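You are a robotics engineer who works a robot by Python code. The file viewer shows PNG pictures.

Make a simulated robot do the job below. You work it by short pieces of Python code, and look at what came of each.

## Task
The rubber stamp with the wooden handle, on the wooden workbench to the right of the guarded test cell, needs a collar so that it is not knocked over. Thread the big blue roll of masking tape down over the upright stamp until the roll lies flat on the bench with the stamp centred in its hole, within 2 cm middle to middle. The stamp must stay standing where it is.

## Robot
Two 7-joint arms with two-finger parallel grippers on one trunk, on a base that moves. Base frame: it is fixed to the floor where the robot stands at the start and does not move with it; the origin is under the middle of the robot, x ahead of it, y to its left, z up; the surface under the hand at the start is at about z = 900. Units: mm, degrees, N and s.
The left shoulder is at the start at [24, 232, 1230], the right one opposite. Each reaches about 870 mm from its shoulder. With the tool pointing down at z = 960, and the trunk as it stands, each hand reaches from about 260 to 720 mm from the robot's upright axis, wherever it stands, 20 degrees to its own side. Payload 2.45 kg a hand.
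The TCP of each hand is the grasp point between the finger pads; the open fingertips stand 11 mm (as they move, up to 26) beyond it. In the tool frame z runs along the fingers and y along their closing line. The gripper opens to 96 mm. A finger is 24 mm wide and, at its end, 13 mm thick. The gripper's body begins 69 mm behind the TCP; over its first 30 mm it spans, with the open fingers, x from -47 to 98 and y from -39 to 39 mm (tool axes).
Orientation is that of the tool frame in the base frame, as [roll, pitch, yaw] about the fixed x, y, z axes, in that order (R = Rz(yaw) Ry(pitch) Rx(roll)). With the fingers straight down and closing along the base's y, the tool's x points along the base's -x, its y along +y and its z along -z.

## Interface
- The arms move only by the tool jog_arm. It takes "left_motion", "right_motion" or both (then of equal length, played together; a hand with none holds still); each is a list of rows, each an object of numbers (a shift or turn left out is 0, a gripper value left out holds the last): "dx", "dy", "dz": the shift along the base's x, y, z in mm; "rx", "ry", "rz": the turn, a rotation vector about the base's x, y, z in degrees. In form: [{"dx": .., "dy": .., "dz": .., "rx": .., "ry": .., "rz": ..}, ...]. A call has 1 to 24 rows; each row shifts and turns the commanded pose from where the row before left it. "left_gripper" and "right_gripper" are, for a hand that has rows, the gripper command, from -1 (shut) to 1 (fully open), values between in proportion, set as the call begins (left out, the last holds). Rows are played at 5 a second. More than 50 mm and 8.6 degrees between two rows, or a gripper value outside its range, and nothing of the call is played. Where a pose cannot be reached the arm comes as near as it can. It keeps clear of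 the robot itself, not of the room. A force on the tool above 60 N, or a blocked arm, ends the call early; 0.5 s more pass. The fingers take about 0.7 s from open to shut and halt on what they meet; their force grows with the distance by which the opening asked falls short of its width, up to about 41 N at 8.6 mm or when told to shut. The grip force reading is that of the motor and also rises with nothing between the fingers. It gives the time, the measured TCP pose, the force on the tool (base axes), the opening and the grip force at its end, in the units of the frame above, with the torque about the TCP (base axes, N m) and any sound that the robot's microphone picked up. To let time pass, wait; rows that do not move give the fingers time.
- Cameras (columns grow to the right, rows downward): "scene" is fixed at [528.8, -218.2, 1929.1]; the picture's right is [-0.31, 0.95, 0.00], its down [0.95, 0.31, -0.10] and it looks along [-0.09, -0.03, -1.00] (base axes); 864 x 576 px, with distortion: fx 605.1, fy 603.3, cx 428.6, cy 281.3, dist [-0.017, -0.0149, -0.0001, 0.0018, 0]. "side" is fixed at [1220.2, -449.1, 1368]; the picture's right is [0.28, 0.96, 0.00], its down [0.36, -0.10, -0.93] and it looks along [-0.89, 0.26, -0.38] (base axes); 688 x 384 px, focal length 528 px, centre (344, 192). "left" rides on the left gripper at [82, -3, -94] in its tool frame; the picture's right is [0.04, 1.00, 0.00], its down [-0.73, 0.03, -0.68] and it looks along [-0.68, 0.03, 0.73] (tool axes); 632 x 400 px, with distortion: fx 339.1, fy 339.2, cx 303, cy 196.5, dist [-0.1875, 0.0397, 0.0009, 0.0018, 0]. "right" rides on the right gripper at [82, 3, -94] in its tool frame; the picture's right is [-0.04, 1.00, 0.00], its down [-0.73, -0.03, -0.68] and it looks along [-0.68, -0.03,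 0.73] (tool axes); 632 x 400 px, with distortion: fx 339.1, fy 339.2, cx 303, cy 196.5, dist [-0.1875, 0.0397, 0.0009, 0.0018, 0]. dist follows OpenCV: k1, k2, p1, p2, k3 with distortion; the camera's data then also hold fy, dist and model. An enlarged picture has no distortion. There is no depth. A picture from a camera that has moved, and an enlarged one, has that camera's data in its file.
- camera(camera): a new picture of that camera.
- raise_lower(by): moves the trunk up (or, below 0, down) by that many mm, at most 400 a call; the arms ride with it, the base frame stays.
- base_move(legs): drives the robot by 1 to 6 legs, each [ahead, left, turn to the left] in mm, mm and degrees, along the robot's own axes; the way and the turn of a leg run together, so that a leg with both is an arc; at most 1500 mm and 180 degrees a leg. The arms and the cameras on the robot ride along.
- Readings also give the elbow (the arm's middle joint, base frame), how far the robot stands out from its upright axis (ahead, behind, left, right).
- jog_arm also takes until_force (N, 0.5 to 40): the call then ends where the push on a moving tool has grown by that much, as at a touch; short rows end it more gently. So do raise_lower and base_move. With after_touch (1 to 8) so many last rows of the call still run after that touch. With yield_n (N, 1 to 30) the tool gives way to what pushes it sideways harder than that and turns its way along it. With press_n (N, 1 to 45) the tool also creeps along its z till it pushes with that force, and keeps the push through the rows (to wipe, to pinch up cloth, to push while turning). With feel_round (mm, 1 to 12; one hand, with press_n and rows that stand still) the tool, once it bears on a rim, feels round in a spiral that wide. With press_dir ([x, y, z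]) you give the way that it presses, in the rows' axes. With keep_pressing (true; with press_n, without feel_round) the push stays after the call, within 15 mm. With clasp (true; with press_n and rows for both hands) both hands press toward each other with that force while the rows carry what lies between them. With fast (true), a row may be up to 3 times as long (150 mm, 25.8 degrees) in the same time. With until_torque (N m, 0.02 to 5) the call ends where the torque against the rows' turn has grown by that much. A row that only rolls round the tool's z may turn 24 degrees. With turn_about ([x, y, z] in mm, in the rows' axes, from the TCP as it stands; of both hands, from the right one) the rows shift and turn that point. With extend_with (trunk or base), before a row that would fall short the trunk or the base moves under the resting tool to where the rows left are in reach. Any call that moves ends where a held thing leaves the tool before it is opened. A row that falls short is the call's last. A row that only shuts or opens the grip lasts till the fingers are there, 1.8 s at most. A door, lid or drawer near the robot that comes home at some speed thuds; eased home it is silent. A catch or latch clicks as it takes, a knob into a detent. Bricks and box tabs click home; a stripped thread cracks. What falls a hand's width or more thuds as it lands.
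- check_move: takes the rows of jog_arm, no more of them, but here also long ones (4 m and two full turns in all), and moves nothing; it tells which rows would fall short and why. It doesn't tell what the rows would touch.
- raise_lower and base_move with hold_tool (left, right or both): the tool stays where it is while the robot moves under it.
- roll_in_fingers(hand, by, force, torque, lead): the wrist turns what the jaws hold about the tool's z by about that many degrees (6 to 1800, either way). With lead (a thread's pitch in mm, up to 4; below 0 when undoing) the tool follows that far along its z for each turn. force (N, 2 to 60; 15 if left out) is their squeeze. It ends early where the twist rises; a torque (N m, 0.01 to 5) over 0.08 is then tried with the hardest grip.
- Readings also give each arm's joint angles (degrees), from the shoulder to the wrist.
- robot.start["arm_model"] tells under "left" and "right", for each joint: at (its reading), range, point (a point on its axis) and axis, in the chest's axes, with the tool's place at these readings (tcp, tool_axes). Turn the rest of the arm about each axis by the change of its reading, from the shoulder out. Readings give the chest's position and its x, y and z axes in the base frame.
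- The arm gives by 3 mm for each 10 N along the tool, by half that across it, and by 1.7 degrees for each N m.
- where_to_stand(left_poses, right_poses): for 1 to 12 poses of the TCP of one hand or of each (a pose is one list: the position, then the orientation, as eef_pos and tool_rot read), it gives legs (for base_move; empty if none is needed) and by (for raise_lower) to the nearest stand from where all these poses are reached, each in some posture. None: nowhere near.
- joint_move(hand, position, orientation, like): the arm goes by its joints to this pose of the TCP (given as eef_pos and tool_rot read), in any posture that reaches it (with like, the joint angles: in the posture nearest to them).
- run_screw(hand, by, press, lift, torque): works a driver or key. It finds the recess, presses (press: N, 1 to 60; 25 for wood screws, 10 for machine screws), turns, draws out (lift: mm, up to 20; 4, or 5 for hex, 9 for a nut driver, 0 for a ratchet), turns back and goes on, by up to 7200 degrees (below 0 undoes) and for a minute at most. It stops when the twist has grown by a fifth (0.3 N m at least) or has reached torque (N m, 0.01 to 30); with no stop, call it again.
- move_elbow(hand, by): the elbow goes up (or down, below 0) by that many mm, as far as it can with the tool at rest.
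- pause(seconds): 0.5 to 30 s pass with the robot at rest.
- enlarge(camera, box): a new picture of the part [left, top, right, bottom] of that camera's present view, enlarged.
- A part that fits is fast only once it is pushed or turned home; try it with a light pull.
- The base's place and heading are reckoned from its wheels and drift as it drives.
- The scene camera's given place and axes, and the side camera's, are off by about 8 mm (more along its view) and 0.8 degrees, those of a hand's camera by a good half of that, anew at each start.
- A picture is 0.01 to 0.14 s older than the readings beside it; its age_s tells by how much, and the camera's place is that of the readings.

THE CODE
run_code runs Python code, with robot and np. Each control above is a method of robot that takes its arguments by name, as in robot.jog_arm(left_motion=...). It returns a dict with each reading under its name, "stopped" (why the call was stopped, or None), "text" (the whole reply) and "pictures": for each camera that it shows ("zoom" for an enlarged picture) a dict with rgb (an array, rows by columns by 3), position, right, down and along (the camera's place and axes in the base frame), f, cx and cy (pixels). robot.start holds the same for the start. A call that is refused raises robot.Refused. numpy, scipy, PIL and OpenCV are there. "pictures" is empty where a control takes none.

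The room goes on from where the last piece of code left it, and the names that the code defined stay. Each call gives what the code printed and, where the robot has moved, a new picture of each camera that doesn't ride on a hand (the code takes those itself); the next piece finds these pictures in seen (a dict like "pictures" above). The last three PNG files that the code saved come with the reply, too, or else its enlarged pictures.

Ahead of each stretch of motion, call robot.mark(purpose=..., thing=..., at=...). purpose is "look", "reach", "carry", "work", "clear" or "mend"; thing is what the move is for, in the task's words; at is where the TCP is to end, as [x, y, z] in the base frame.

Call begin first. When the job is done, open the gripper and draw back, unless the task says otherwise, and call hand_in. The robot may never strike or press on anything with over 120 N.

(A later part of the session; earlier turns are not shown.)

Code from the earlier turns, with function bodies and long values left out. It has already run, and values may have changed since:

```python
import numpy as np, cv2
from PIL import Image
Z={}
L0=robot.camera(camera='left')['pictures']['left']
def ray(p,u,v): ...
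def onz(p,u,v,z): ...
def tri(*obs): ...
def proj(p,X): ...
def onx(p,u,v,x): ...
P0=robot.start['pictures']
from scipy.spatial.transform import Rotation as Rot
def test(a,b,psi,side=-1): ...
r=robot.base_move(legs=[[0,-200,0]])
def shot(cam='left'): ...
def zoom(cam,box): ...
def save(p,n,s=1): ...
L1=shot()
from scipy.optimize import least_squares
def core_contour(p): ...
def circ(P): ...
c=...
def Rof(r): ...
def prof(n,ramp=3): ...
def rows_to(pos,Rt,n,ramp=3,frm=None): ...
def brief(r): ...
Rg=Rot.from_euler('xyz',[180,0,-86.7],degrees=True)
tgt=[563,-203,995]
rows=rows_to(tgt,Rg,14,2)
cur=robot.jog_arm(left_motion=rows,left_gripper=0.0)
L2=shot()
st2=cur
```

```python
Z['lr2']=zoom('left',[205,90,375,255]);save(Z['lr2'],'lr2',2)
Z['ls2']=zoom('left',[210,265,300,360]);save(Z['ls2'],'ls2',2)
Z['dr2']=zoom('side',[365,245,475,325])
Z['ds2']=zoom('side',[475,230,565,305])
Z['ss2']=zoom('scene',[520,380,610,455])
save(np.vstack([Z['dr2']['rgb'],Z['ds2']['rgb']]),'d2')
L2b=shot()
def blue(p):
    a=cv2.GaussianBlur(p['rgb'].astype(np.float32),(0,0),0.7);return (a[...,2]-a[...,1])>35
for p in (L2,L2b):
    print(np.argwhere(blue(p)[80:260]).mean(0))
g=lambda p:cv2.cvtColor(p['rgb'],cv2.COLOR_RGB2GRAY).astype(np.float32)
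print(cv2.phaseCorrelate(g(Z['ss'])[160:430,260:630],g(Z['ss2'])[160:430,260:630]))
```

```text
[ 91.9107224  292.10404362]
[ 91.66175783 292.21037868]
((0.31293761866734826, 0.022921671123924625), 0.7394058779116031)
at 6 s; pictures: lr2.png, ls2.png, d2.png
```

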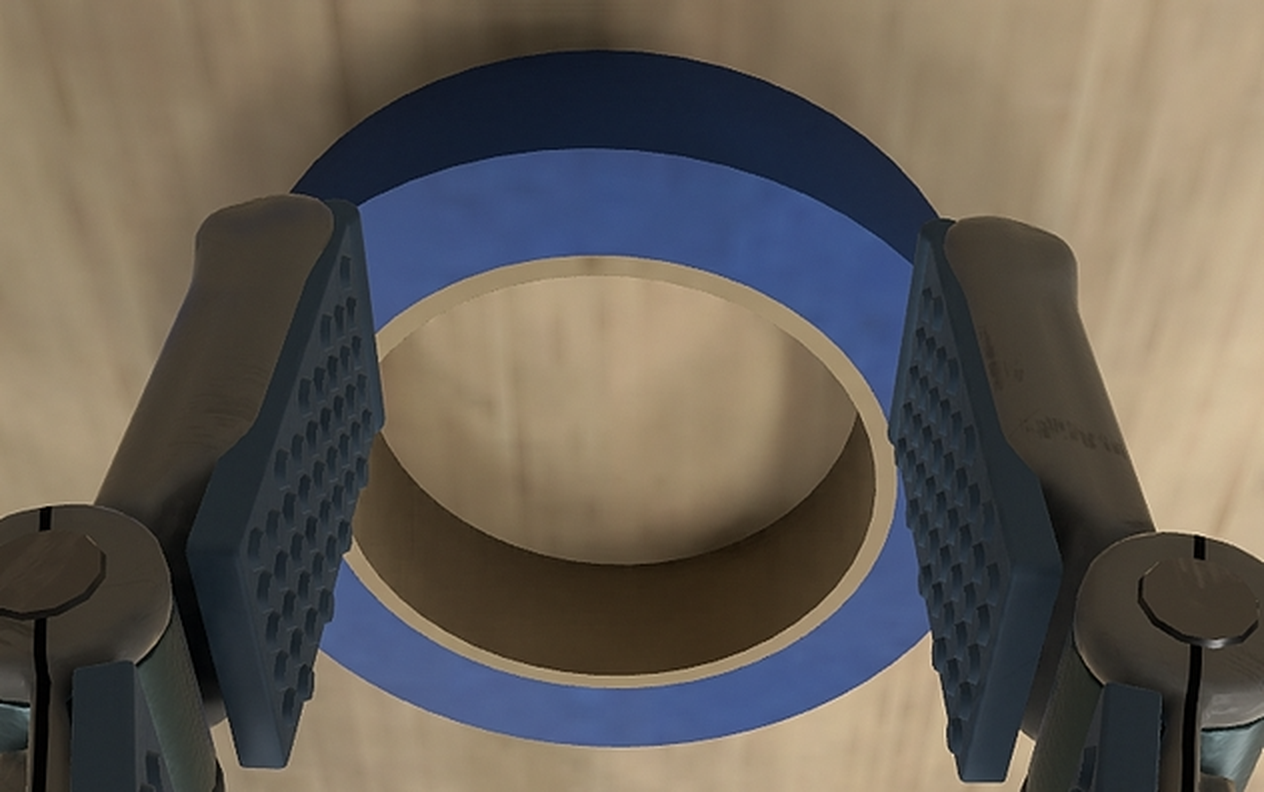

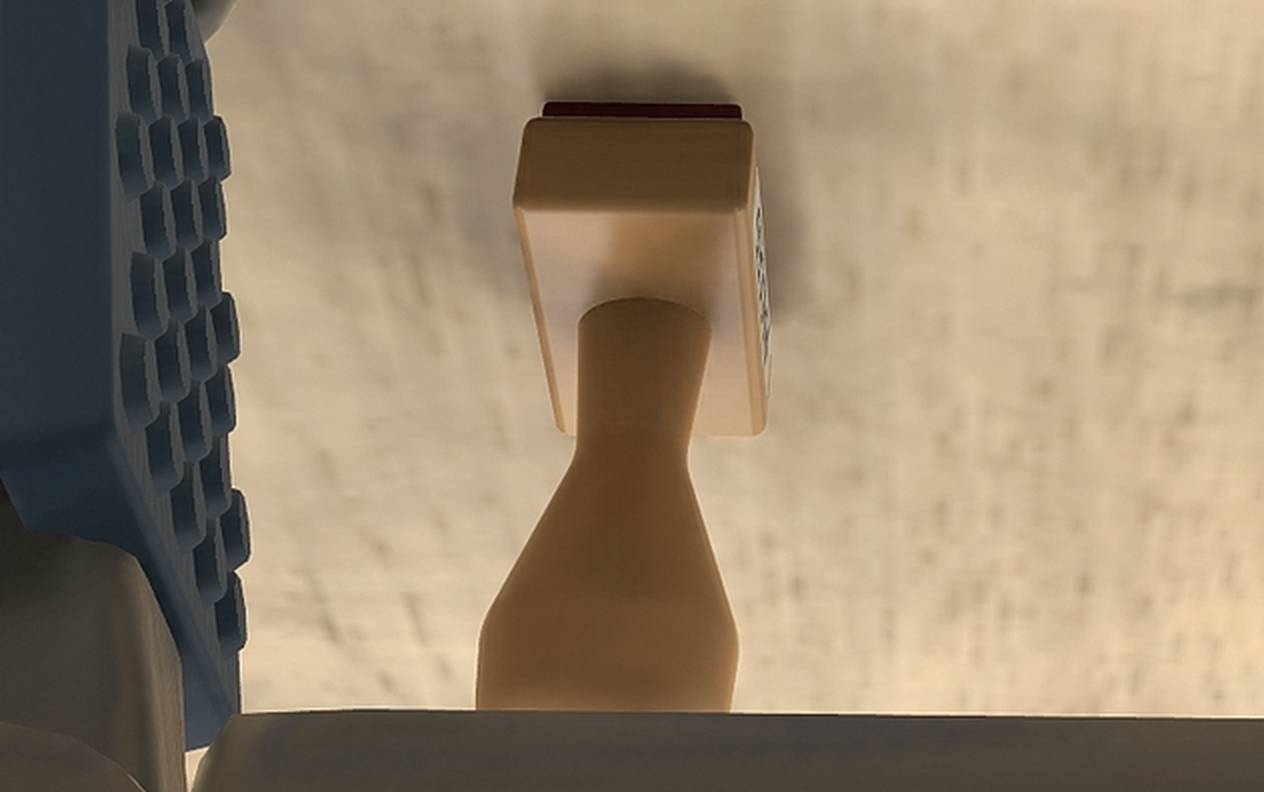

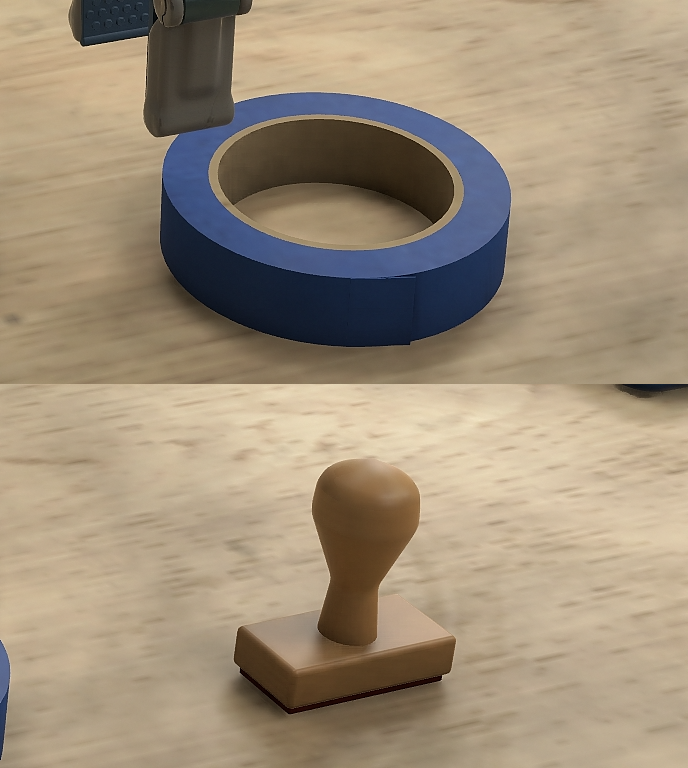

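```python
def ortho(p,z=900,x0=250,x1=850,y0=-500,y1=250,s=1.0):
    xs=np.arange(x0,x1,s);ys=np.arange(y0,y1,s)
    X,Y=np.meshgrid(xs,ys,indexing='ij');P=np.c_[X.ravel(),Y.ravel(),np.full(X.size,z)]
    uv=proj(p,P).astype(np.float32)
    D=P-p['position'];dep=D@p['along'];bad=dep/np.linalg.norm(D,axis=1)<0.55
    uv[bad]=-10
    return cv2.remap(p['rgb'],uv[:,0].reshape(X.shape),uv[:,1].reshape(X.shape),cv2.INTER_LINEAR)
O=[ortho(p) for p in (P0['scene'],L0,L1,L2)]
save(np.vstack([np.hstack(O[:2]),np.hstack(O[2:])]),'ortho')
Z['kl2']=zoom('left',[130,175,215,245]);Z['kr2']=zoom('left',[360,180,445,250])
save(np.hstack([Z['kl2']['rgb'],Z['kr2']['rgb']]),'k2')
```

```text
at 6 s; pictures: ortho.png, k2.png
```

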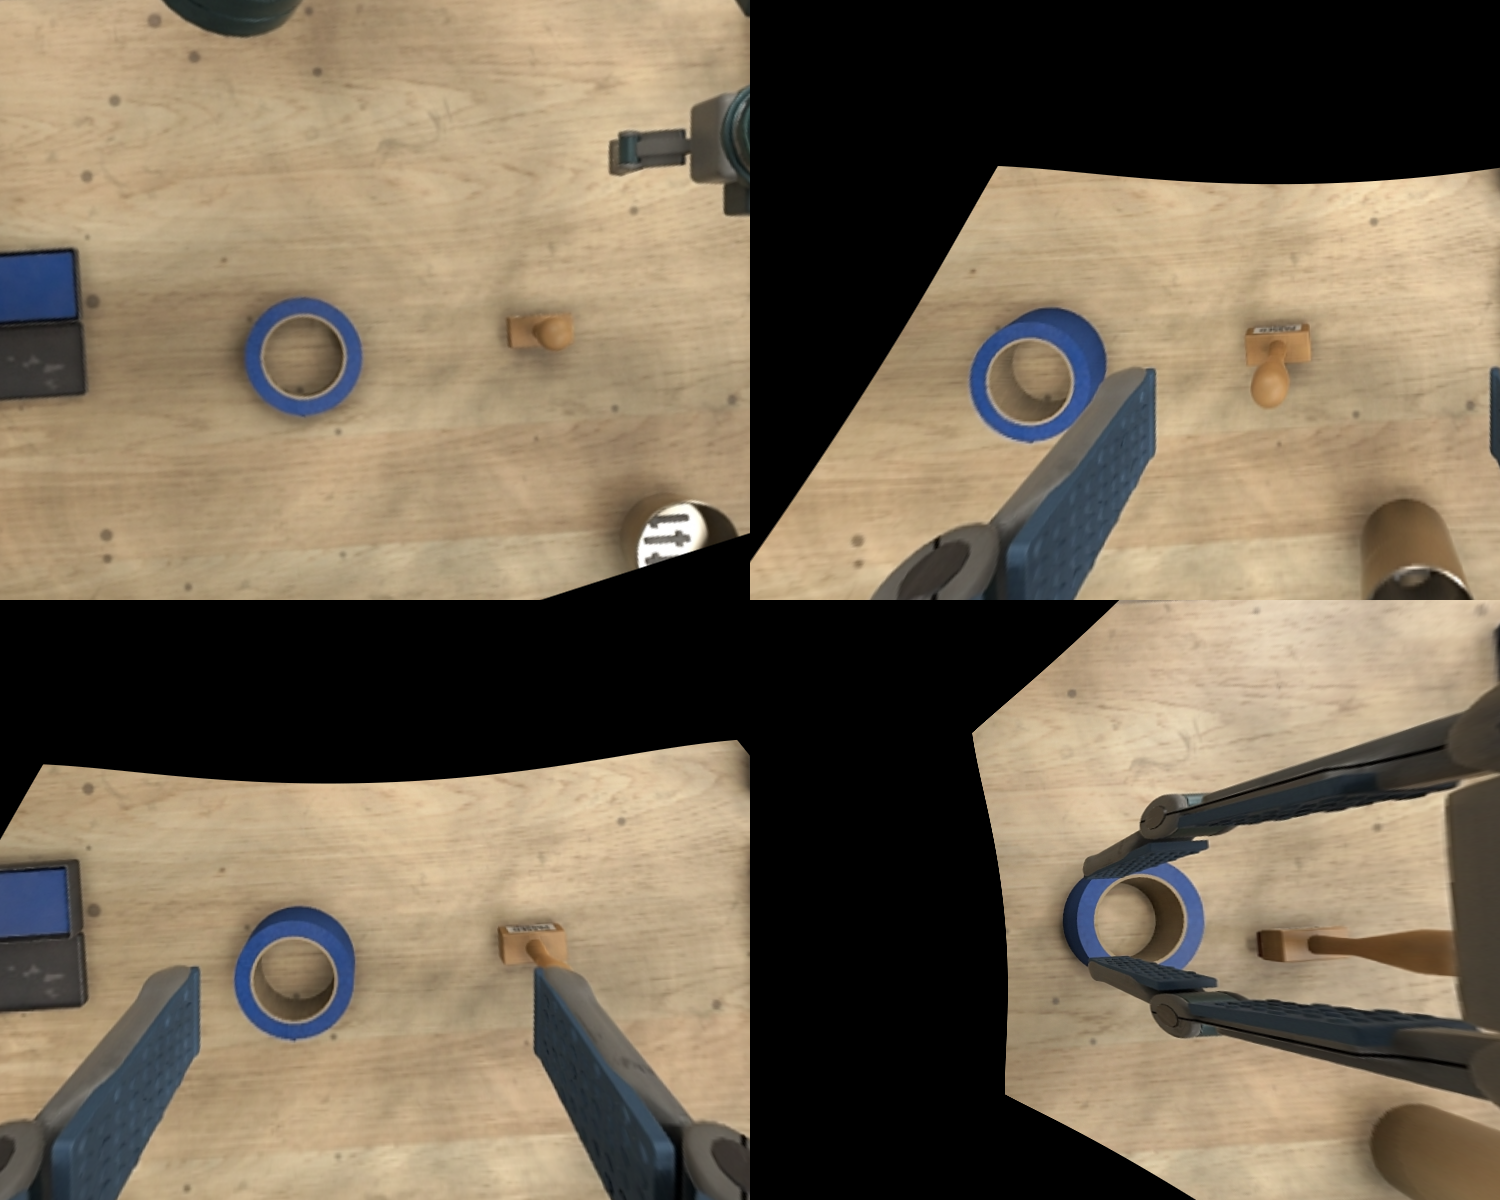

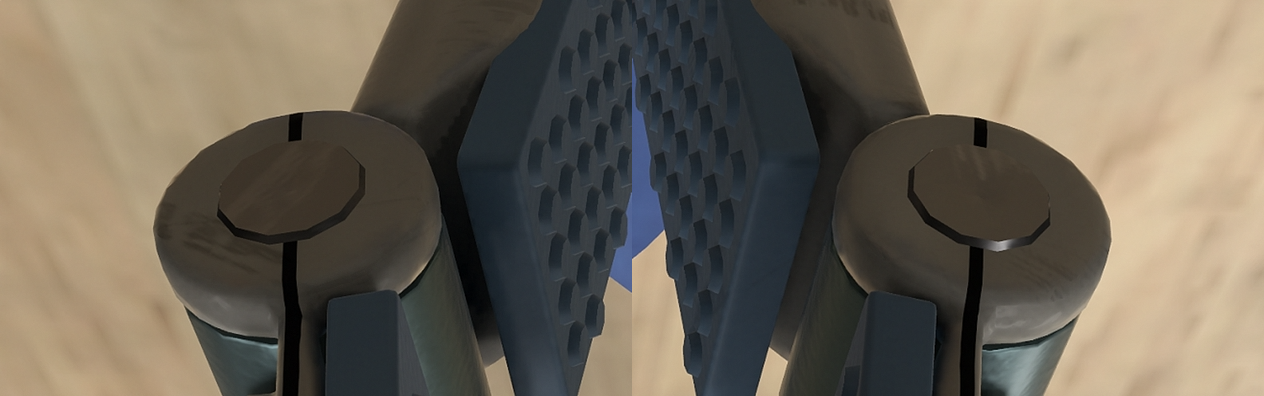

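```python
pics=[P0['scene'],L0,L1,L2]
picks=[{1:(87,176),2:(93,301),3:(224,260),4:(300,391),5:(338,432),6:(633,211),7:(614,408),8:(732,399),9:(106,535),10:(107,558),11:(317,72),12:(188,586)},
{3:(223,271),6:(624,221),7:(606,414),8:(720,405),9:(107,541),10:(108,563)},
{1:(88,189),2:(94,311),3:(221,270),5:(333,437),6:(621,221),8:(717,404),9:(107,539),10:(108,561),12:(186,588)},
{11:(322,93),4:(306,401),5:(343,441),6:(627,228)}]
def blob(o,c,r):
    gg=cv2.cvtColor(o,cv2.COLOR_RGB2GRAY).astype(np.float32);d=cv2.GaussianBlur(gg,(0,0),4)-cv2.GaussianBlur(gg,(0,0),2)
    for _ in range(2):
        c,r=int(round(c)),int(round(r));w=d[r-5:r+6,c-5:c+6];w=np.clip(w-0.4*w.max(),0,None)
        yy,xx=np.mgrid[-5:6,-5:6];c,r=c+(w*xx).sum()/w.sum(),r+(w*yy).sum()/w.sum()
    return c,r
obs=[]
for i,pk in enumerate(picks):
    for k,(c,r) in pk.items():
        c,r=blob(O[i],c,r);obs.append((i,k,proj(pics[i],[250+r,-500+c,900])[0]))
def adj(p,e):
    # e: shift (mm) and turn (deg) in the camera's own axes
    q=dict(p);A=np.c_[p['right'],p['down'],p['along']]
    q['position']=p['position']+A@e[:3];B=A@Rot.from_rotvec(e[3:6],degrees=True).as_matrix()
    q['right'],q['down'],q['along']=B.T;return q
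def wshift(p,e):
    q=dict(p);Rz=Rot.from_euler('z',e[2],degrees=True).as_matrix()
    q['position']=Rz@p['position']+[e[0],e[1],0]
    for k in('right','down','along'):q[k]=Rz@p[k]
    return q
def T(st,x): return np.array(st['left_eef_pos'])+Rof(st).apply(x)
def res(x):
    eh,es,eb,zt,kn=x[:6],x[6:12],x[12:15],x[15],x[16:19];K=x[19:43].reshape(-1,2)
    cams=[adj(pics[0],es),wshift(adj(L0,eh),eb),adj(adj(L1,eh),x[43:49]),adj(L2,eh)]
    out=[(proj(cams[i],[*K[k-1],zt])[0]-uv)/0.3 for i,k,uv in obs]
    out+=[(proj(adj(Z['kl2'],eh),T(st2,kn*[1,-1,1]))[0]-[289,187])/3,(proj(adj(Z['kr2'],eh),T(st2,kn))[0]-[982-632,192])/3]
    out+=[eh/[3,3,3,.3,.3,.3],es/[5,5,9,.5,.5,.5],eb/[3,4,.3],[(zt-900)/5],(kn-[12.8,38.1,-23.6])/[.7,.7,1],x[43:49]/[1,1,1,.1,.1,.1]]
    return np.concatenate(out)
x0=np.r_[np.zeros(15),900,12.8,38.1,-23.6,np.array([[250+picks[0][k][1],-500+picks[0][k][0]] for k in range(1,13)]).ravel(),np.zeros(6)]
s=least_squares(res,x0);x=s.x;sd=np.sqrt(np.diag(np.linalg.inv(s.jac.T@s.jac)))
np.set_printoptions(suppress=True,precision=2)
print('rms',np.sqrt(np.mean(s.fun**2)));print('hand',x[:6],sd[:6]);print('scene',x[6:12]);print('base',x[12:15],'zt',x[15],sd[15],'kn',x[16:19])
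EH=x[:6];ES=x[6:12];ZT=x[15]
p=adj(Z['lr2'],EH)
top_in=[(600,275),(500,286),(420,322),(700,290),(790,334),(860,415),(875,490),(840,580),(740,654),(620,675),(500,655),(400,593)]
bot_in=[(620,565),(520,549),(430,498),(720,549),(810,493),(855,425)]
top_out=[(595,148),(480,160),(370,201),(720,166),(830,208),(905,255),(620,747),(480,730),(340,660),(780,722),(900,655)]
bot_out=[(600,50),(480,66),(380,110),(300,183),(720,66),(830,117),(930,205)]
for n,pts,zs in [('bot_in',bot_in,[ZT]),('bot_out',bot_out,[ZT]),('top_in',top_in,[ZT+24,ZT+27,ZT+30]),('top_out',top_out,[ZT+24,ZT+27,ZT+30])]:
    print(n,[circ(np.array([onz(p,u/2,v/2,z) for u,v in pts])) for z in zs])
p=adj(Z['ls2'],EH)
print('rubber',onz(p,543/2,51,ZT),onz(p,741/2,52,ZT))
ps=adj(Z['ss'],ES)
print([onz(ps,u,v,ZT+17) for u,v in [(322,187),(602,261),(290,326),(571,398)]],onz(ps,497,324,ZT+64))
```

```text
rms 0.5392668792482422
hand [ 8.1  -1.46 -4.47 -0.07 -0.01  0.27] [0.31 0.78 1.25 0.07 0.12 0.13]
scene [ 0.4   2.02 16.05 -0.32  0.06  0.23]
base [-0.6   0.29 -0.14] zt 898.8515431247549 1.3397415874041338 kn [ 12.77  37.98 -23.6 ]
bot_in [(array([ 562.3, -134. ]), np.float64(38.82), np.float64(0.09))]
bot_out [(array([ 562. , -134.3]), np.float64(55.92), np.float64(0.16))]
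top_in [(array([ 562. , -132.8]), np.float64(38.71), np.float64(0.24)), (array([ 562. , -135.6]), np.float64(38.02), np.float64(0.23)), (array([ 562. , -138.3]), np.float64(37.33), np.float64(0.23))]
top_out [(array([ 561.9, -132.6]), np.float64(56.96), np.float64(0.32)), (array([ 561.9, -135.4]), np.float64(55.94), np.float64(0.31)), (array([ 561.9, -138.1]), np.float64(54.93), np.float64(0.31))]
rubber [599.95   9.66 898.85] [573.71   7.85 898.85]
[array([572.42,   5.17, 915.85]), array([569.09,  66.49, 915.85]), array([602.44,   7.07, 915.85]), array([598.61,  68.31, 915.85])] [585.78  36.36 962.85]
at 6 s; pictures: none, as the robot has not moved
```

```python
r=robot.camera(camera='left');print(r.keys());print(r['text'])
p=r['pictures']['left']
for st,q in [(robot.start,L0),(robot.start,P0['left']),(st2,L2),(st2,Z['kl2']),(st2,p)]+([(st2,st2['pictures']['left'])] if 'left' in st2['pictures'] else []):
    Ri=Rof(st).inv();print(q['position'],Ri.apply(q['position']-np.array(st['left_eef_pos'])),np.round(Ri.apply([q['right'],q['down'],q['along']]),4).tolist())
```

```text
dict_keys(['stopped', 'text', 'taken', 'pictures'])
taken
[ 363.5   79.  1261.3] [ 81.   -3.2 -91.9] [[0.0396, 0.9992, -0.0018], [-0.7333, 0.0279, -0.6794], [-0.6787, 0.0283, 0.7338]]
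[ 363.5   79.  1261.3] [ 81.   -3.2 -91.9] [[0.0396, 0.9992, -0.0018], [-0.7333, 0.0279, -0.6794], [-0.6787, 0.0283, 0.7338]]
[ 570.3 -282.2 1089.1] [ 81.96  -5.91 -93.74] [[0.0387, 0.9993, 0.0027], [-0.7332, 0.0302, -0.6793], [-0.6789, 0.0241, 0.7338]]
[ 570.3 -282.2 1089.1] [ 81.96  -5.91 -93.74] [[0.0387, 0.9993, 0.0027], [-0.7332, 0.0302, -0.6793], [-0.6789, 0.0241, 0.7338]]
[ 570.3 -282.2 1089.1] [ 81.96  -5.91 -93.74] [[0.0387, 0.9993, 0.0027], [-0.7332, 0.0302, -0.6793], [-0.6789, 0.0241, 0.7338]]
at 6 s; pictures: none, as the robot has not moved
```

```python
Am=np.array([[0.0392,0.9992,0.0],[-0.7333,0.0288,-0.6793],[-0.6788,0.0266,0.7338]]).T
U,_,Vt=np.linalg.svd(Am);Am=U@Vt
cm=np.array([82,-3.2,-94.])
def toolof(p):
    A=np.c_[p['right'],p['down'],p['along']];R=Rot.from_matrix(A@Am.T)
    return {'left_eef_pos':p['position']-R.apply(cm),'left_tool_rot':R.as_euler('xyz',degrees=True)}
for p in (L0,L1,L2):print(toolof(p))
st2=toolof(L2)
s=least_squares(res,x0);x=s.x;sd=np.sqrt(np.diag(np.linalg.inv(s.jac.T@s.jac)))
print('rms',np.sqrt(np.mean(s.fun**2)));print('hand',x[:6],sd[:6]);print('scene',x[6:12]);print('base',x[12:15],'zt',x[15],sd[15],'kn',x[16:19],x[43:49])
EH=x[:6];ES=x[6:12];ZT=x[15]
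p=adj(Z['lr2'],EH)
for n,pts,zs in [('bot_in',bot_in,[ZT]),('bot_out',bot_out,[ZT]),('top_in',top_in,[ZT+24,ZT+25.5,ZT+27]),('top_out',top_out,[ZT+24,ZT+25.5,ZT+27])]:
    print(n,[circ(np.array([onz(p,u/2,v/2,z) for u,v in pts])) for z in zs])
p=adj(Z['ls2'],EH)
print('rubber',onz(p,543/2,51,ZT),onz(p,741/2,52,ZT))
ps=adj(Z['ss'],ES)
print([onz(ps,u,v,ZT+17) for u,v in [(322,187),(602,261),(290,326),(571,398)]],onz(ps,497,324,ZT+64))
def ony(p,u,v,y):
    o,d=ray(p,u,v); return o+d*(y-o[1])/d[1]
print('block top',ony(p,514/2,104,6.5),ony(p,750/2,104,5))
for a,b in [((479,650),(738,650)),((497,600),(729,595)),((576,450),(688,450))]:
    print(ony(p,a[0]/2,a[1]/2,37),ony(p,b[0]/2,b[1]/2,37))
# knuckle extents in tool frame
def intool(p):
    st=toolof(p);q=adj(p,EH);Ri=Rof(st).inv()
    q['position']=Ri.apply(q['position']-st['left_eef_pos'])
    for k in('right','down','along'):q[k]=Ri.apply(q[k])
    return q
q=intool(Z['kl2']);print('knuckle',onx(q,153,225,11),onx(q,441,205,11),'pad',onx(q,522,170,11))
q=intool(Z['lr2']);print('tip',onx(q,197/2,240/2,10),onx(q,280/2,195/2,10),onx(q,358/2,205/2,11),onx(q,922/2,225/2,11),onx(q,1077/2,270/2,10))
```

```text
{'left_eef_pos': array([ 445.5 ,   82.41, 1167.3 ]), 'left_tool_rot': array([ 179.9 ,   -0.  , -179.97])}
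{'left_eef_pos': array([ 445.81, -123.85, 1167.56]), 'left_tool_rot': array([179.72,  -0.18, 179.85])}
{'left_eef_pos': array([ 563.11, -200.28,  995.25]), 'left_tool_rot': array([-179.84,    0.11,  -87.03])}
rms 0.47196753802602287
hand [ 4.62 -1.6  -3.82 -0.13  0.24  0.13] [0.3  0.78 1.25 0.07 0.13 0.13]
scene [-0.66  2.08 19.4  -0.48  0.07  0.  ]
base [ 0.25  1.65 -0.15] zt 899.4014792297892 1.3376836039078985 kn [ 12.6   37.81 -23.68] [ 0.5   0.39  0.36 -0.03  0.01  0.01]
bot_in [(array([ 564.6, -133.8]), np.float64(38.59), np.float64(0.09))]
bot_out [(array([ 564.5, -134.3]), np.float64(55.61), np.float64(0.16))]
top_in [(array([ 564.4, -132.9]), np.float64(38.51), np.float64(0.26)), (array([ 564.4, -134.3]), np.float64(38.16), np.float64(0.25)), (array([ 564.4, -135.6]), np.float64(37.82), np.float64(0.25))]
top_out [(array([ 564.3, -132.7]), np.float64(56.67), np.float64(0.32)), (array([ 564.3, -134. ]), np.float64(56.16), np.float64(0.32)), (array([ 564.3, -135.4]), np.float64(55.65), np.float64(0.31))]
rubber [601.49   9.3  899.4 ] [575.38   7.42 899.4 ]
[array([573.93,   4.81, 916.4 ]), array([570.38,  65.93, 916.4 ]), array([603.84,   6.84, 916.4 ]), array([599.8 ,  67.87, 916.4 ])] [587.    35.85 963.4 ]
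block top [602.71   6.5  916.9 ] [572.99   5.   916.21]
[602.22  37.   959.39] [570.66  37.   958.25]
[600.94  37.   953.23] [572.31  37.   951.52]
[593.62  37.   933.48] [579.16  37.   932.85]
knuckle [ 11.   -45.17 -25.44] [ 11.   -29.75 -23.34] pad [ 11.   -25.79 -20.35]
tip [ 10.   -37.77  18.66] [ 10.   -32.17  26.2 ] [ 11.   -24.74  23.39] [11.   24.7  23.11] [10.   37.8  18.32]
at 6 s; pictures: none, as the robot has not moved
```

```python
def path_rows(pts,start):
    P=np.vstack([start,pts]);return [dict(dx=float(d[0]),dy=float(d[1]),dz=float(d[2])) for d in np.diff(P,axis=0)]
a=st2['left_eef_pos'];G=np.array([518.3,-136.9,931.5])
fx=[.10,.32,.58,.80,.94,1,1,1,1];fz=[.02,.08,.17,.29,.44,.61,.78,.92,1]
pts=[[a[0]+(G[0]-a[0])*f,a[1]+(G[1]-a[1])*f,a[2]+(G[2]-a[2])*h] for f,h in zip(fx,fz)]
rows=path_rows(pts,a)
for r_ in rows: r_['rz']=0.5/len(rows)
print(robot.check_move(left_motion=rows)['text'])
robot.mark(purpose="reach",thing="big blue roll of masking tape",at=G.tolist())
cur=robot.jog_arm(left_motion=rows);brief(cur)
L3=shot();save(L3,'L3',2);print(toolof(L3))
```

```text
every row is in reach
{'stopped': None, 'time_s': 8.0, 'left_eef_pos': [514.7, -134.6, 932.6], 'left_tool_rot': [180.0, 0.2, -86.5], 'left_force': [-0.5, -0.3, 0.2], 'left_torque': [0.0, 0.01, 0.02], 'left_opening': 48.6, 'left_finger_force': 0.1, 'left_joint angles': [86.9, 22.9, -98.4, 87.1, -93.7, 79.8, -21.5], 'chest position': [8.2, -204.0, 1228.2]}
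["left joints allow a turn about the tool's z of: [150.0, -190.0]"]
{'left_eef_pos': array([ 515.96, -135.53,  932.66]), 'left_tool_rot': array([-179.95,    0.25,  -86.51])}
at 8 s; pictures: scene, side, L3.png
```

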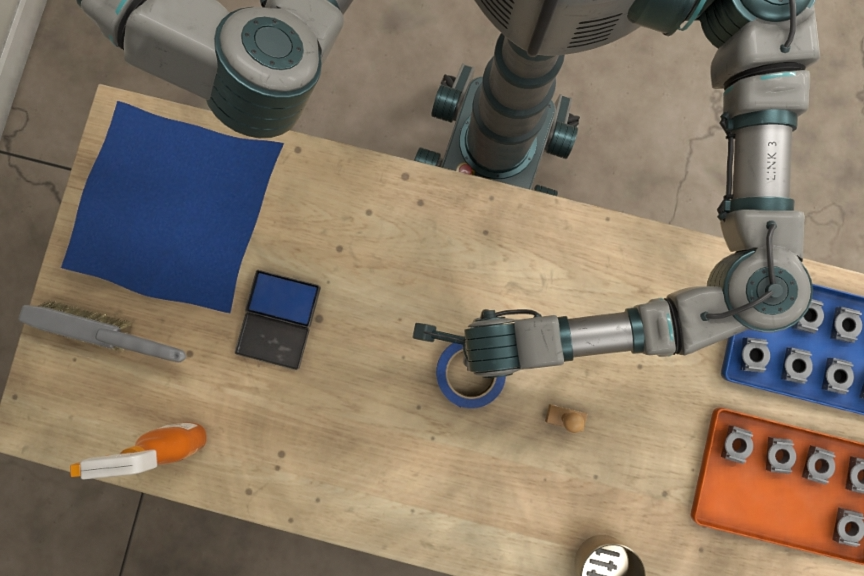

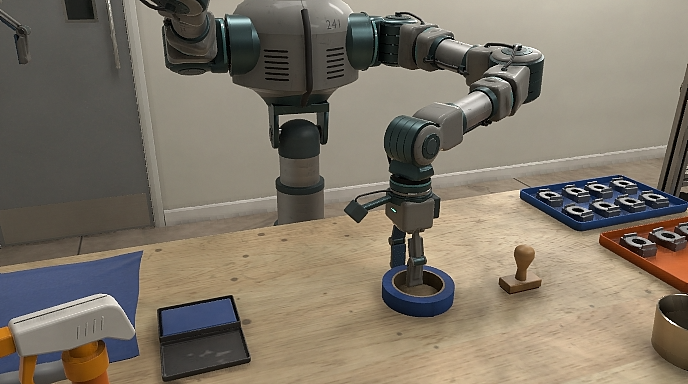

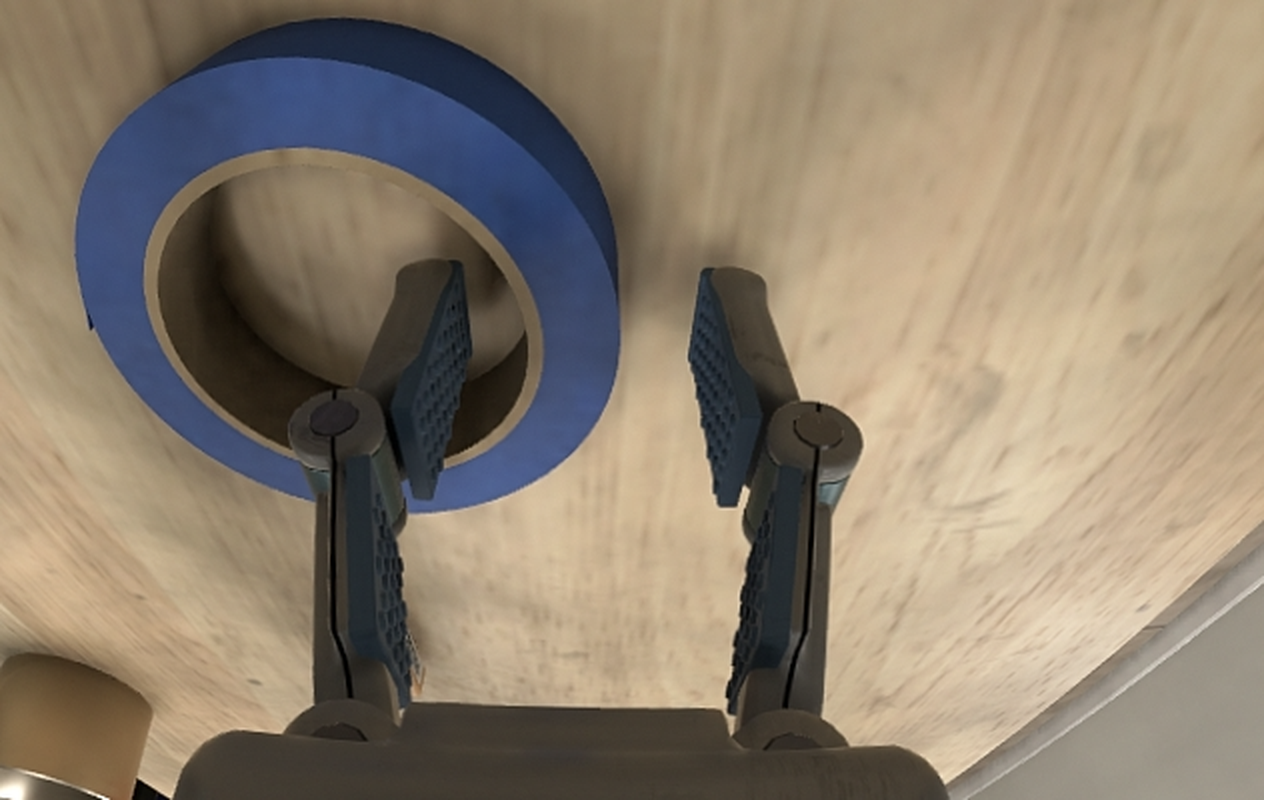

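```python
from scipy.ndimage import map_coordinates
RI,RC,RO,H=38.2,41.2,55.9,25.4
def ring(par,R,h,th):
    # par: top centre xyz in tool frame, tilt rx, ry (deg); h: depth below top (tool +z)
    M=Rot.from_rotvec([par[3],par[4],0],degrees=True).as_matrix()
    return np.array(par[:3])+np.c_[R*np.cos(th),R*np.sin(th),np.full(len(th),h)]@M.T
def edges(q,par,dims,w):
    a=cv2.GaussianBlur(q['rgb'].astype(np.float32),(0,0),0.6);out=[]
    th=np.radians(np.arange(0,360,3.));ri,rc,ro,h=dims
    for idx,(R,d) in enumerate([(rc,0),(ro,0),(ro,h)]):
        uv=proj(q,ring(par,R,d,th));t=proj(q,ring(par,R,d,th+.01))-uv;n=np.c_[t[:,1],-t[:,0]];n/=np.linalg.norm(n,axis=1)[:,None]
        n*=np.sign(((proj(q,ring(par,R+1,d,th))-uv)*n).sum(1))[:,None]
        face=((q['position']-ring(par,R,d,th))[:,:2]*np.c_[np.cos(th),np.sin(th)]).sum(1)
        for j in range(len(th)):
            if idx==2 and face[j]<5: continue
            ss=np.arange(-w-2,w+2.01,.25);P=uv[j]+ss[:,None]*n[j]
            if P.min()<0 or P[:,0].max()>a.shape[1]-1 or P[:,1].max()>a.shape[0]-1: continue
            c=np.stack([map_coordinates(a[...,k],[P[:,1],P[:,0]],order=1) for k in range(3)],1)
            if idx==0: sig=-c[:,0]
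            elif idx==1 and face[j]>5: sig=-c[:,2]
            elif idx==1 and face[j]>-3: continue
            else: sig=c[:,0]
            gq=np.convolve(np.gradient(sig),np.ones(5)/5,'same');gq[:8]=0;gq[-8:]=0;k=gq.argmax()
            if gq[k]<2.5: continue
            b=c[min(k+8,len(c)-1)] if idx==0 else c[k-8];o=c[k-8] if idx==0 else c[min(k+8,len(c)-1)]
            if not b[2]>1.35*b[1]: continue
            if not(idx==1 and face[j]>5) and not(o[0]>o[2]+10 and o[0]>85): continue
            out.append((idx,*P[k]))
    return np.array(out)
def fitroll(p,par,free=False,ws=(8,4,2)):
    q=intool(p);dims=[RI,RC,RO,H];par=np.array(par,float)
    for w in ws:
        E=edges(q,par,dims,w);D=np.array([ray(q,u,v)[1] for _,u,v in E]);I=E[:,0].astype(int)
        def f(x):
            M=Rot.from_rotvec([x[3],x[4],0],degrees=True).as_matrix();o=(q['position']-x[:3])@M;d=D@M
            ro,h=(x[5],x[6]) if free else (RO,H)
            X=o+d*((np.array([0,0,h])[I]-o[2])/d[:,2])[:,None]
            return np.hypot(X[:,0],X[:,1])-np.array([RC,ro,ro])[I]
        s=least_squares(f,np.r_[par,RO,H] if free else par,loss='cauchy',f_scale=0.3);par=s.x[:5]
        if free:dims=[RI,RC,*s.x[5:]]
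    print('n',np.bincount(I),'mad',np.median(abs(s.fun)).round(2),'par',s.x)
    return par
def draw(p,curves,s=2,q=None):
    im=cv2.resize(p['rgb'],None,fx=s,fy=s,interpolation=cv2.INTER_CUBIC);q=q or intool(p)
    for C,col in curves:
        for u,v in proj(q,C): cv2.circle(im,(int(round((u+.5)*s-.5)),int(round((v+.5)*s-.5))),1,col,-1)
    return im
TH=np.radians(np.arange(0,360,4.))
def rollcurves(par): return [(ring(par,R,d,TH),(255,0,0)) for R,d in[(RI,0),(RO,0),(RO,H),(RI,H)]]
par3=fitroll(L3,[2,-48,7.7,0,0],True);st3=toolof(L3)
print(T(st3,par3[:3]),Rof(st3).apply(Rot.from_rotvec([*par3[3:5],0],degrees=True).apply([0,0,-1])))
save(draw(L3,rollcurves(par3)),'o')
```

```text
n [101 104  26] mad 0.01 par [  2.13 -48.47   7.48   0.1    0.26  56.19  25.1 ]
[ 564.48 -134.67  925.21] [-0. -0.  1.]
at 8 s; pictures: o.png
```

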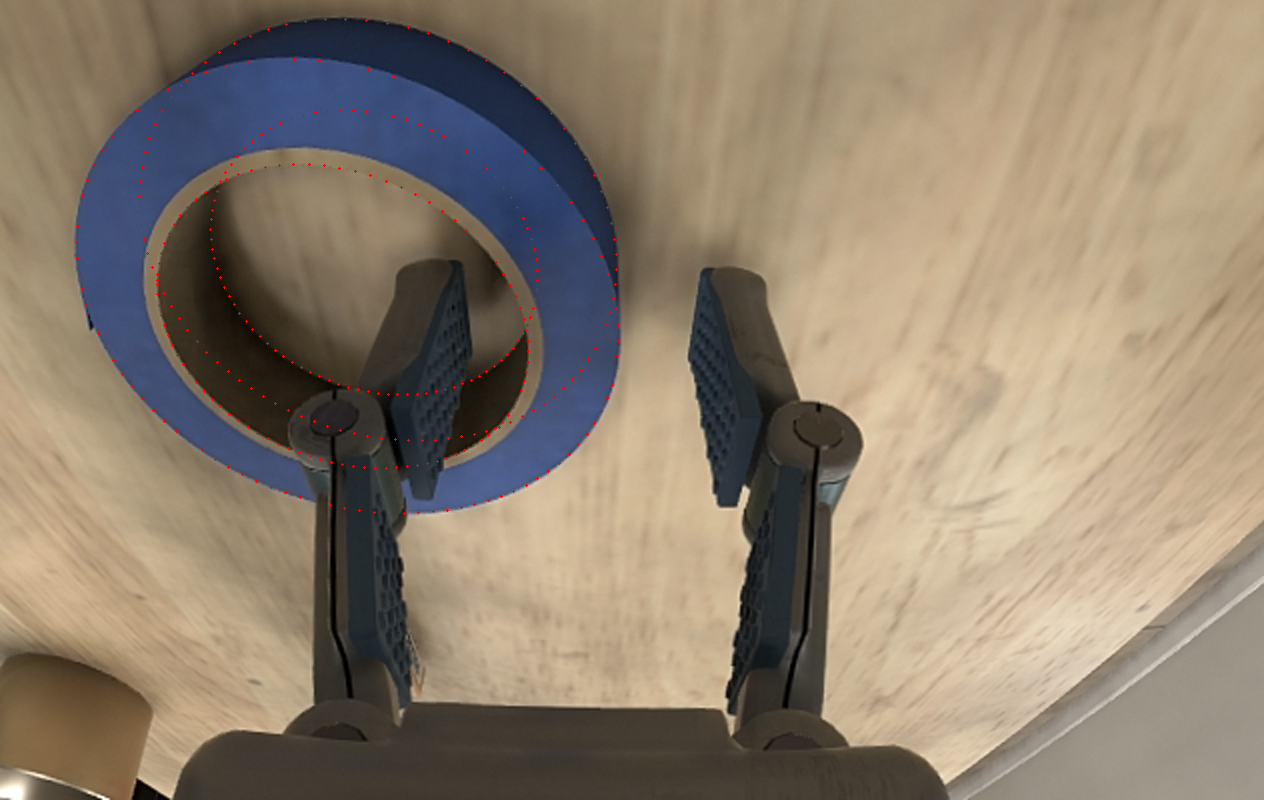

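```python
RO,H=56.19,25.1
robot.mark(purpose="reach",thing="big blue roll of masking tape",at=[518,-137,931])
cur=robot.jog_arm(left_motion=[dict(dx=2.1,dy=-1.8,dz=-1.5),{},{}],left_gripper=-1);brief(cur)
L4=shot();par4=fitroll(L4,[0,-46.2,6,0,0]);print(toolof(L4))
if 14<cur['left_opening']<23 and cur['stopped'] is None:
    robot.mark(purpose="carry",thing="big blue roll of masking tape",at=[537,33.5,931])
    rows=[dict(dx=a,dy=b,dz=c) for a,b,c in [(0,0,6),(0,0,14),(0,2,21),(.5,5,22),(1,8,18),(1,10,12)]]
    cur=robot.jog_arm(left_motion=rows);brief(cur)
    L5=shot();par5=fitroll(L5,par4);print(toolof(L5))
    save(draw(L5,rollcurves(par5)),'o')
```

```text
{'stopped': None, 'time_s': 8.7, 'left_eef_pos': [516.5, -138.0, 932.3], 'left_tool_rot': [180.0, -0.1, -86.0], 'left_force': [0.1, 0.6, -0.7], 'left_torque': [0.06, 0.0, 0.04], 'left_opening': 19.6, 'left_finger_force': 41.5, 'left_joint angles': [86.7, 22.5, -98.3, 86.1, -93.7, 79.6, -21.5], 'chest position': [8.1, -204.0, 1228.2]}
["left joints allow a turn about the tool's z of: [150.0, -190.0]"]
n [86 95 26] mad 0.01 par [ -0.63 -46.47   5.93   0.16   0.28]
{'left_eef_pos': array([ 519.3 , -137.93,  930.1 ]), 'left_tool_rot': array([-179.92,   -0.07,  -85.99])}
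{'stopped': None, 'time_s': 10.5, 'left_eef_pos': [519.6, -112.4, 1024.9], 'left_tool_rot': [179.9, -0.1, -86.0], 'left_force': [0.3, -0.4, -1.1], 'left_torque': [-0.04, 0.05, 0.0], 'left_opening': 19.6, 'left_finger_force': 41.2, 'left_joint angles': [94.3, 27.0, -93.5, 89.8, -87.3, 87.6, -23.1], 'chest position': [8.3, -203.7, 1228.2]}
["left joints allow a turn about the tool's z of: [140.0, -190.0]"]
n [88 90 34] mad 0.03 par [ -0.53 -46.51   5.93   0.13   0.26]
{'left_eef_pos': array([ 522.04, -112.1 , 1024.83]), 'left_tool_rot': array([-179.94,   -0.11,  -86.03])}
at 10 s; pictures: scene, side, o.png
```

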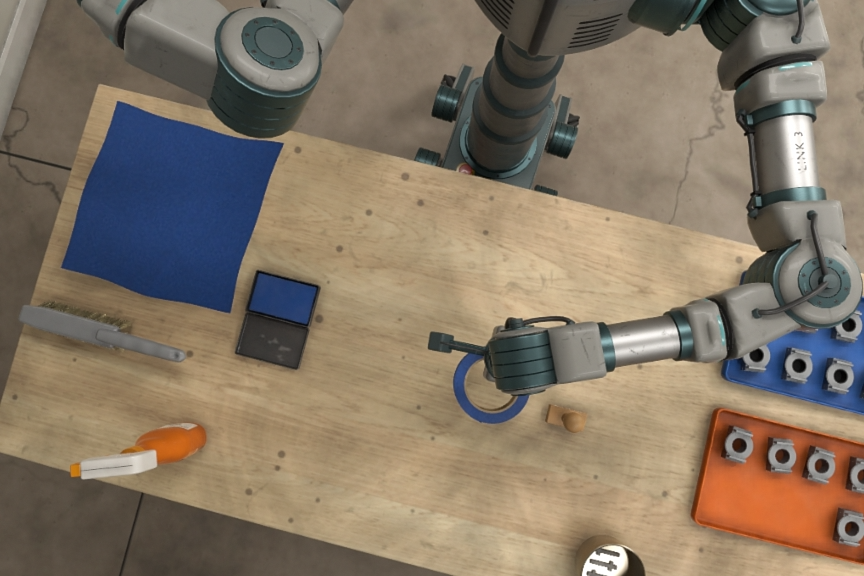

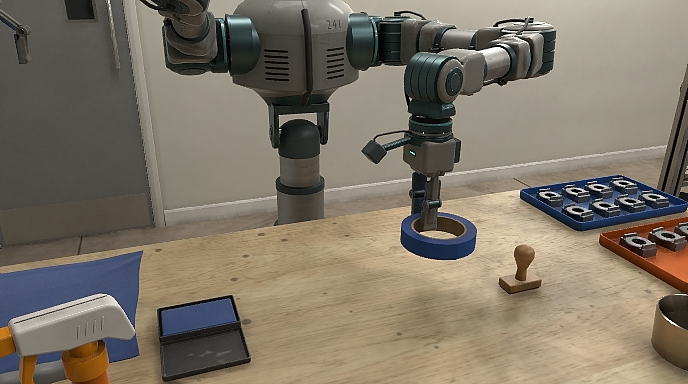

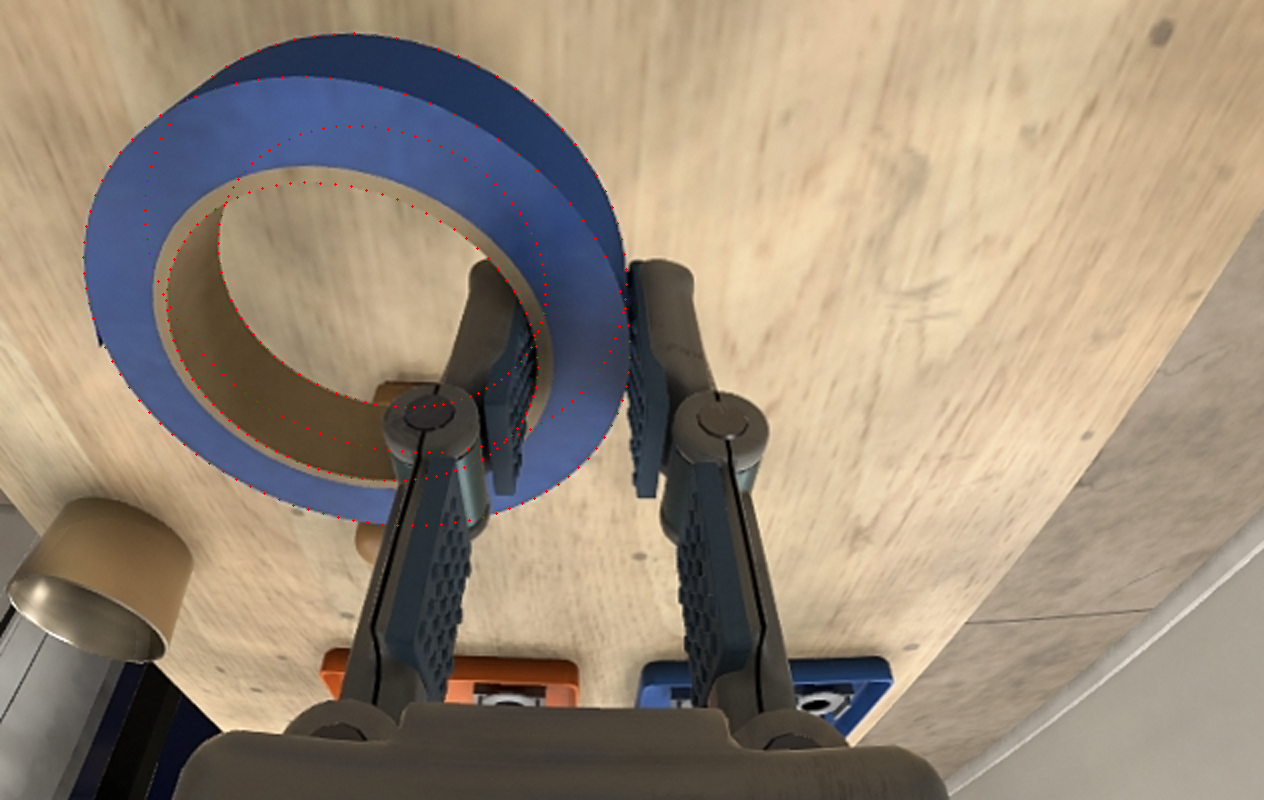

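```python
Z['ss5']=zoom('scene',[520,380,610,455])
sh=cv2.phaseCorrelate(g(Z['ss'])[160:430,260:630],g(Z['ss5'])[160:430,260:630]);print(sh)
SC=np.array([586.7,36.4]);yaw=np.radians(3.6);ex=np.array([np.cos(yaw),np.sin(yaw)]);ey=np.array([-ex[1],ex[0]])
Rg=Rot.from_euler('xyz',[180,0,-86.4],degrees=True)
tg=np.r_[SC-3.5*ex,0]-Rg.apply(par5[:3]);tg[2]=1020;print(tg)
rows=rows_to(tg,Rg,7,2,frm=toolof(L5))
robot.mark(purpose="carry",thing="big blue roll of masking tape",at=[float(tg[0]),float(tg[1]),931])
cur=robot.jog_arm(left_motion=rows);brief(cur)
L6=shot();par6=fitroll(L6,par5);print(toolof(L6))
save(draw(L6,rollcurves(par6)),'o')
Z['l6']=zoom('left',[100,20,300,200]);save(Z['l6'],'l6',2)
Z['d6']=zoom('side',[465,170,580,305]);save(Z['d6'],'d6',2)
```

```text
((0.33515864780258653, 0.007761427551969291), 0.789971590470679)
[ 536.82   32.73 1020.  ]
{'stopped': None, 'time_s': 12.9, 'left_eef_pos': [536.0, 32.4, 1017.9], 'left_tool_rot': [179.7, 0.3, -86.4], 'left_force': [0.4, -0.3, -1.9], 'left_torque': [0.01, 0.05, 0.0], 'left_opening': 19.6, 'left_finger_force': 41.0, 'left_joint angles': [94.8, 43.6, -95.2, 90.9, -87.7, 87.5, -39.1], 'chest position': [8.7, -203.8, 1226.3]}
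["left joints allow a turn about the tool's z of: [130.0, -210.0]"]
n [91 93 34] mad 0.03 par [ -0.57 -46.52   5.96   0.14   0.27]
{'left_eef_pos': array([ 536.04,   32.3 , 1017.23]), 'left_tool_rot': array([179.77,   0.29, -86.46])}
at 13 s; pictures: scene, side, o.png, l6.png, d6.png
```

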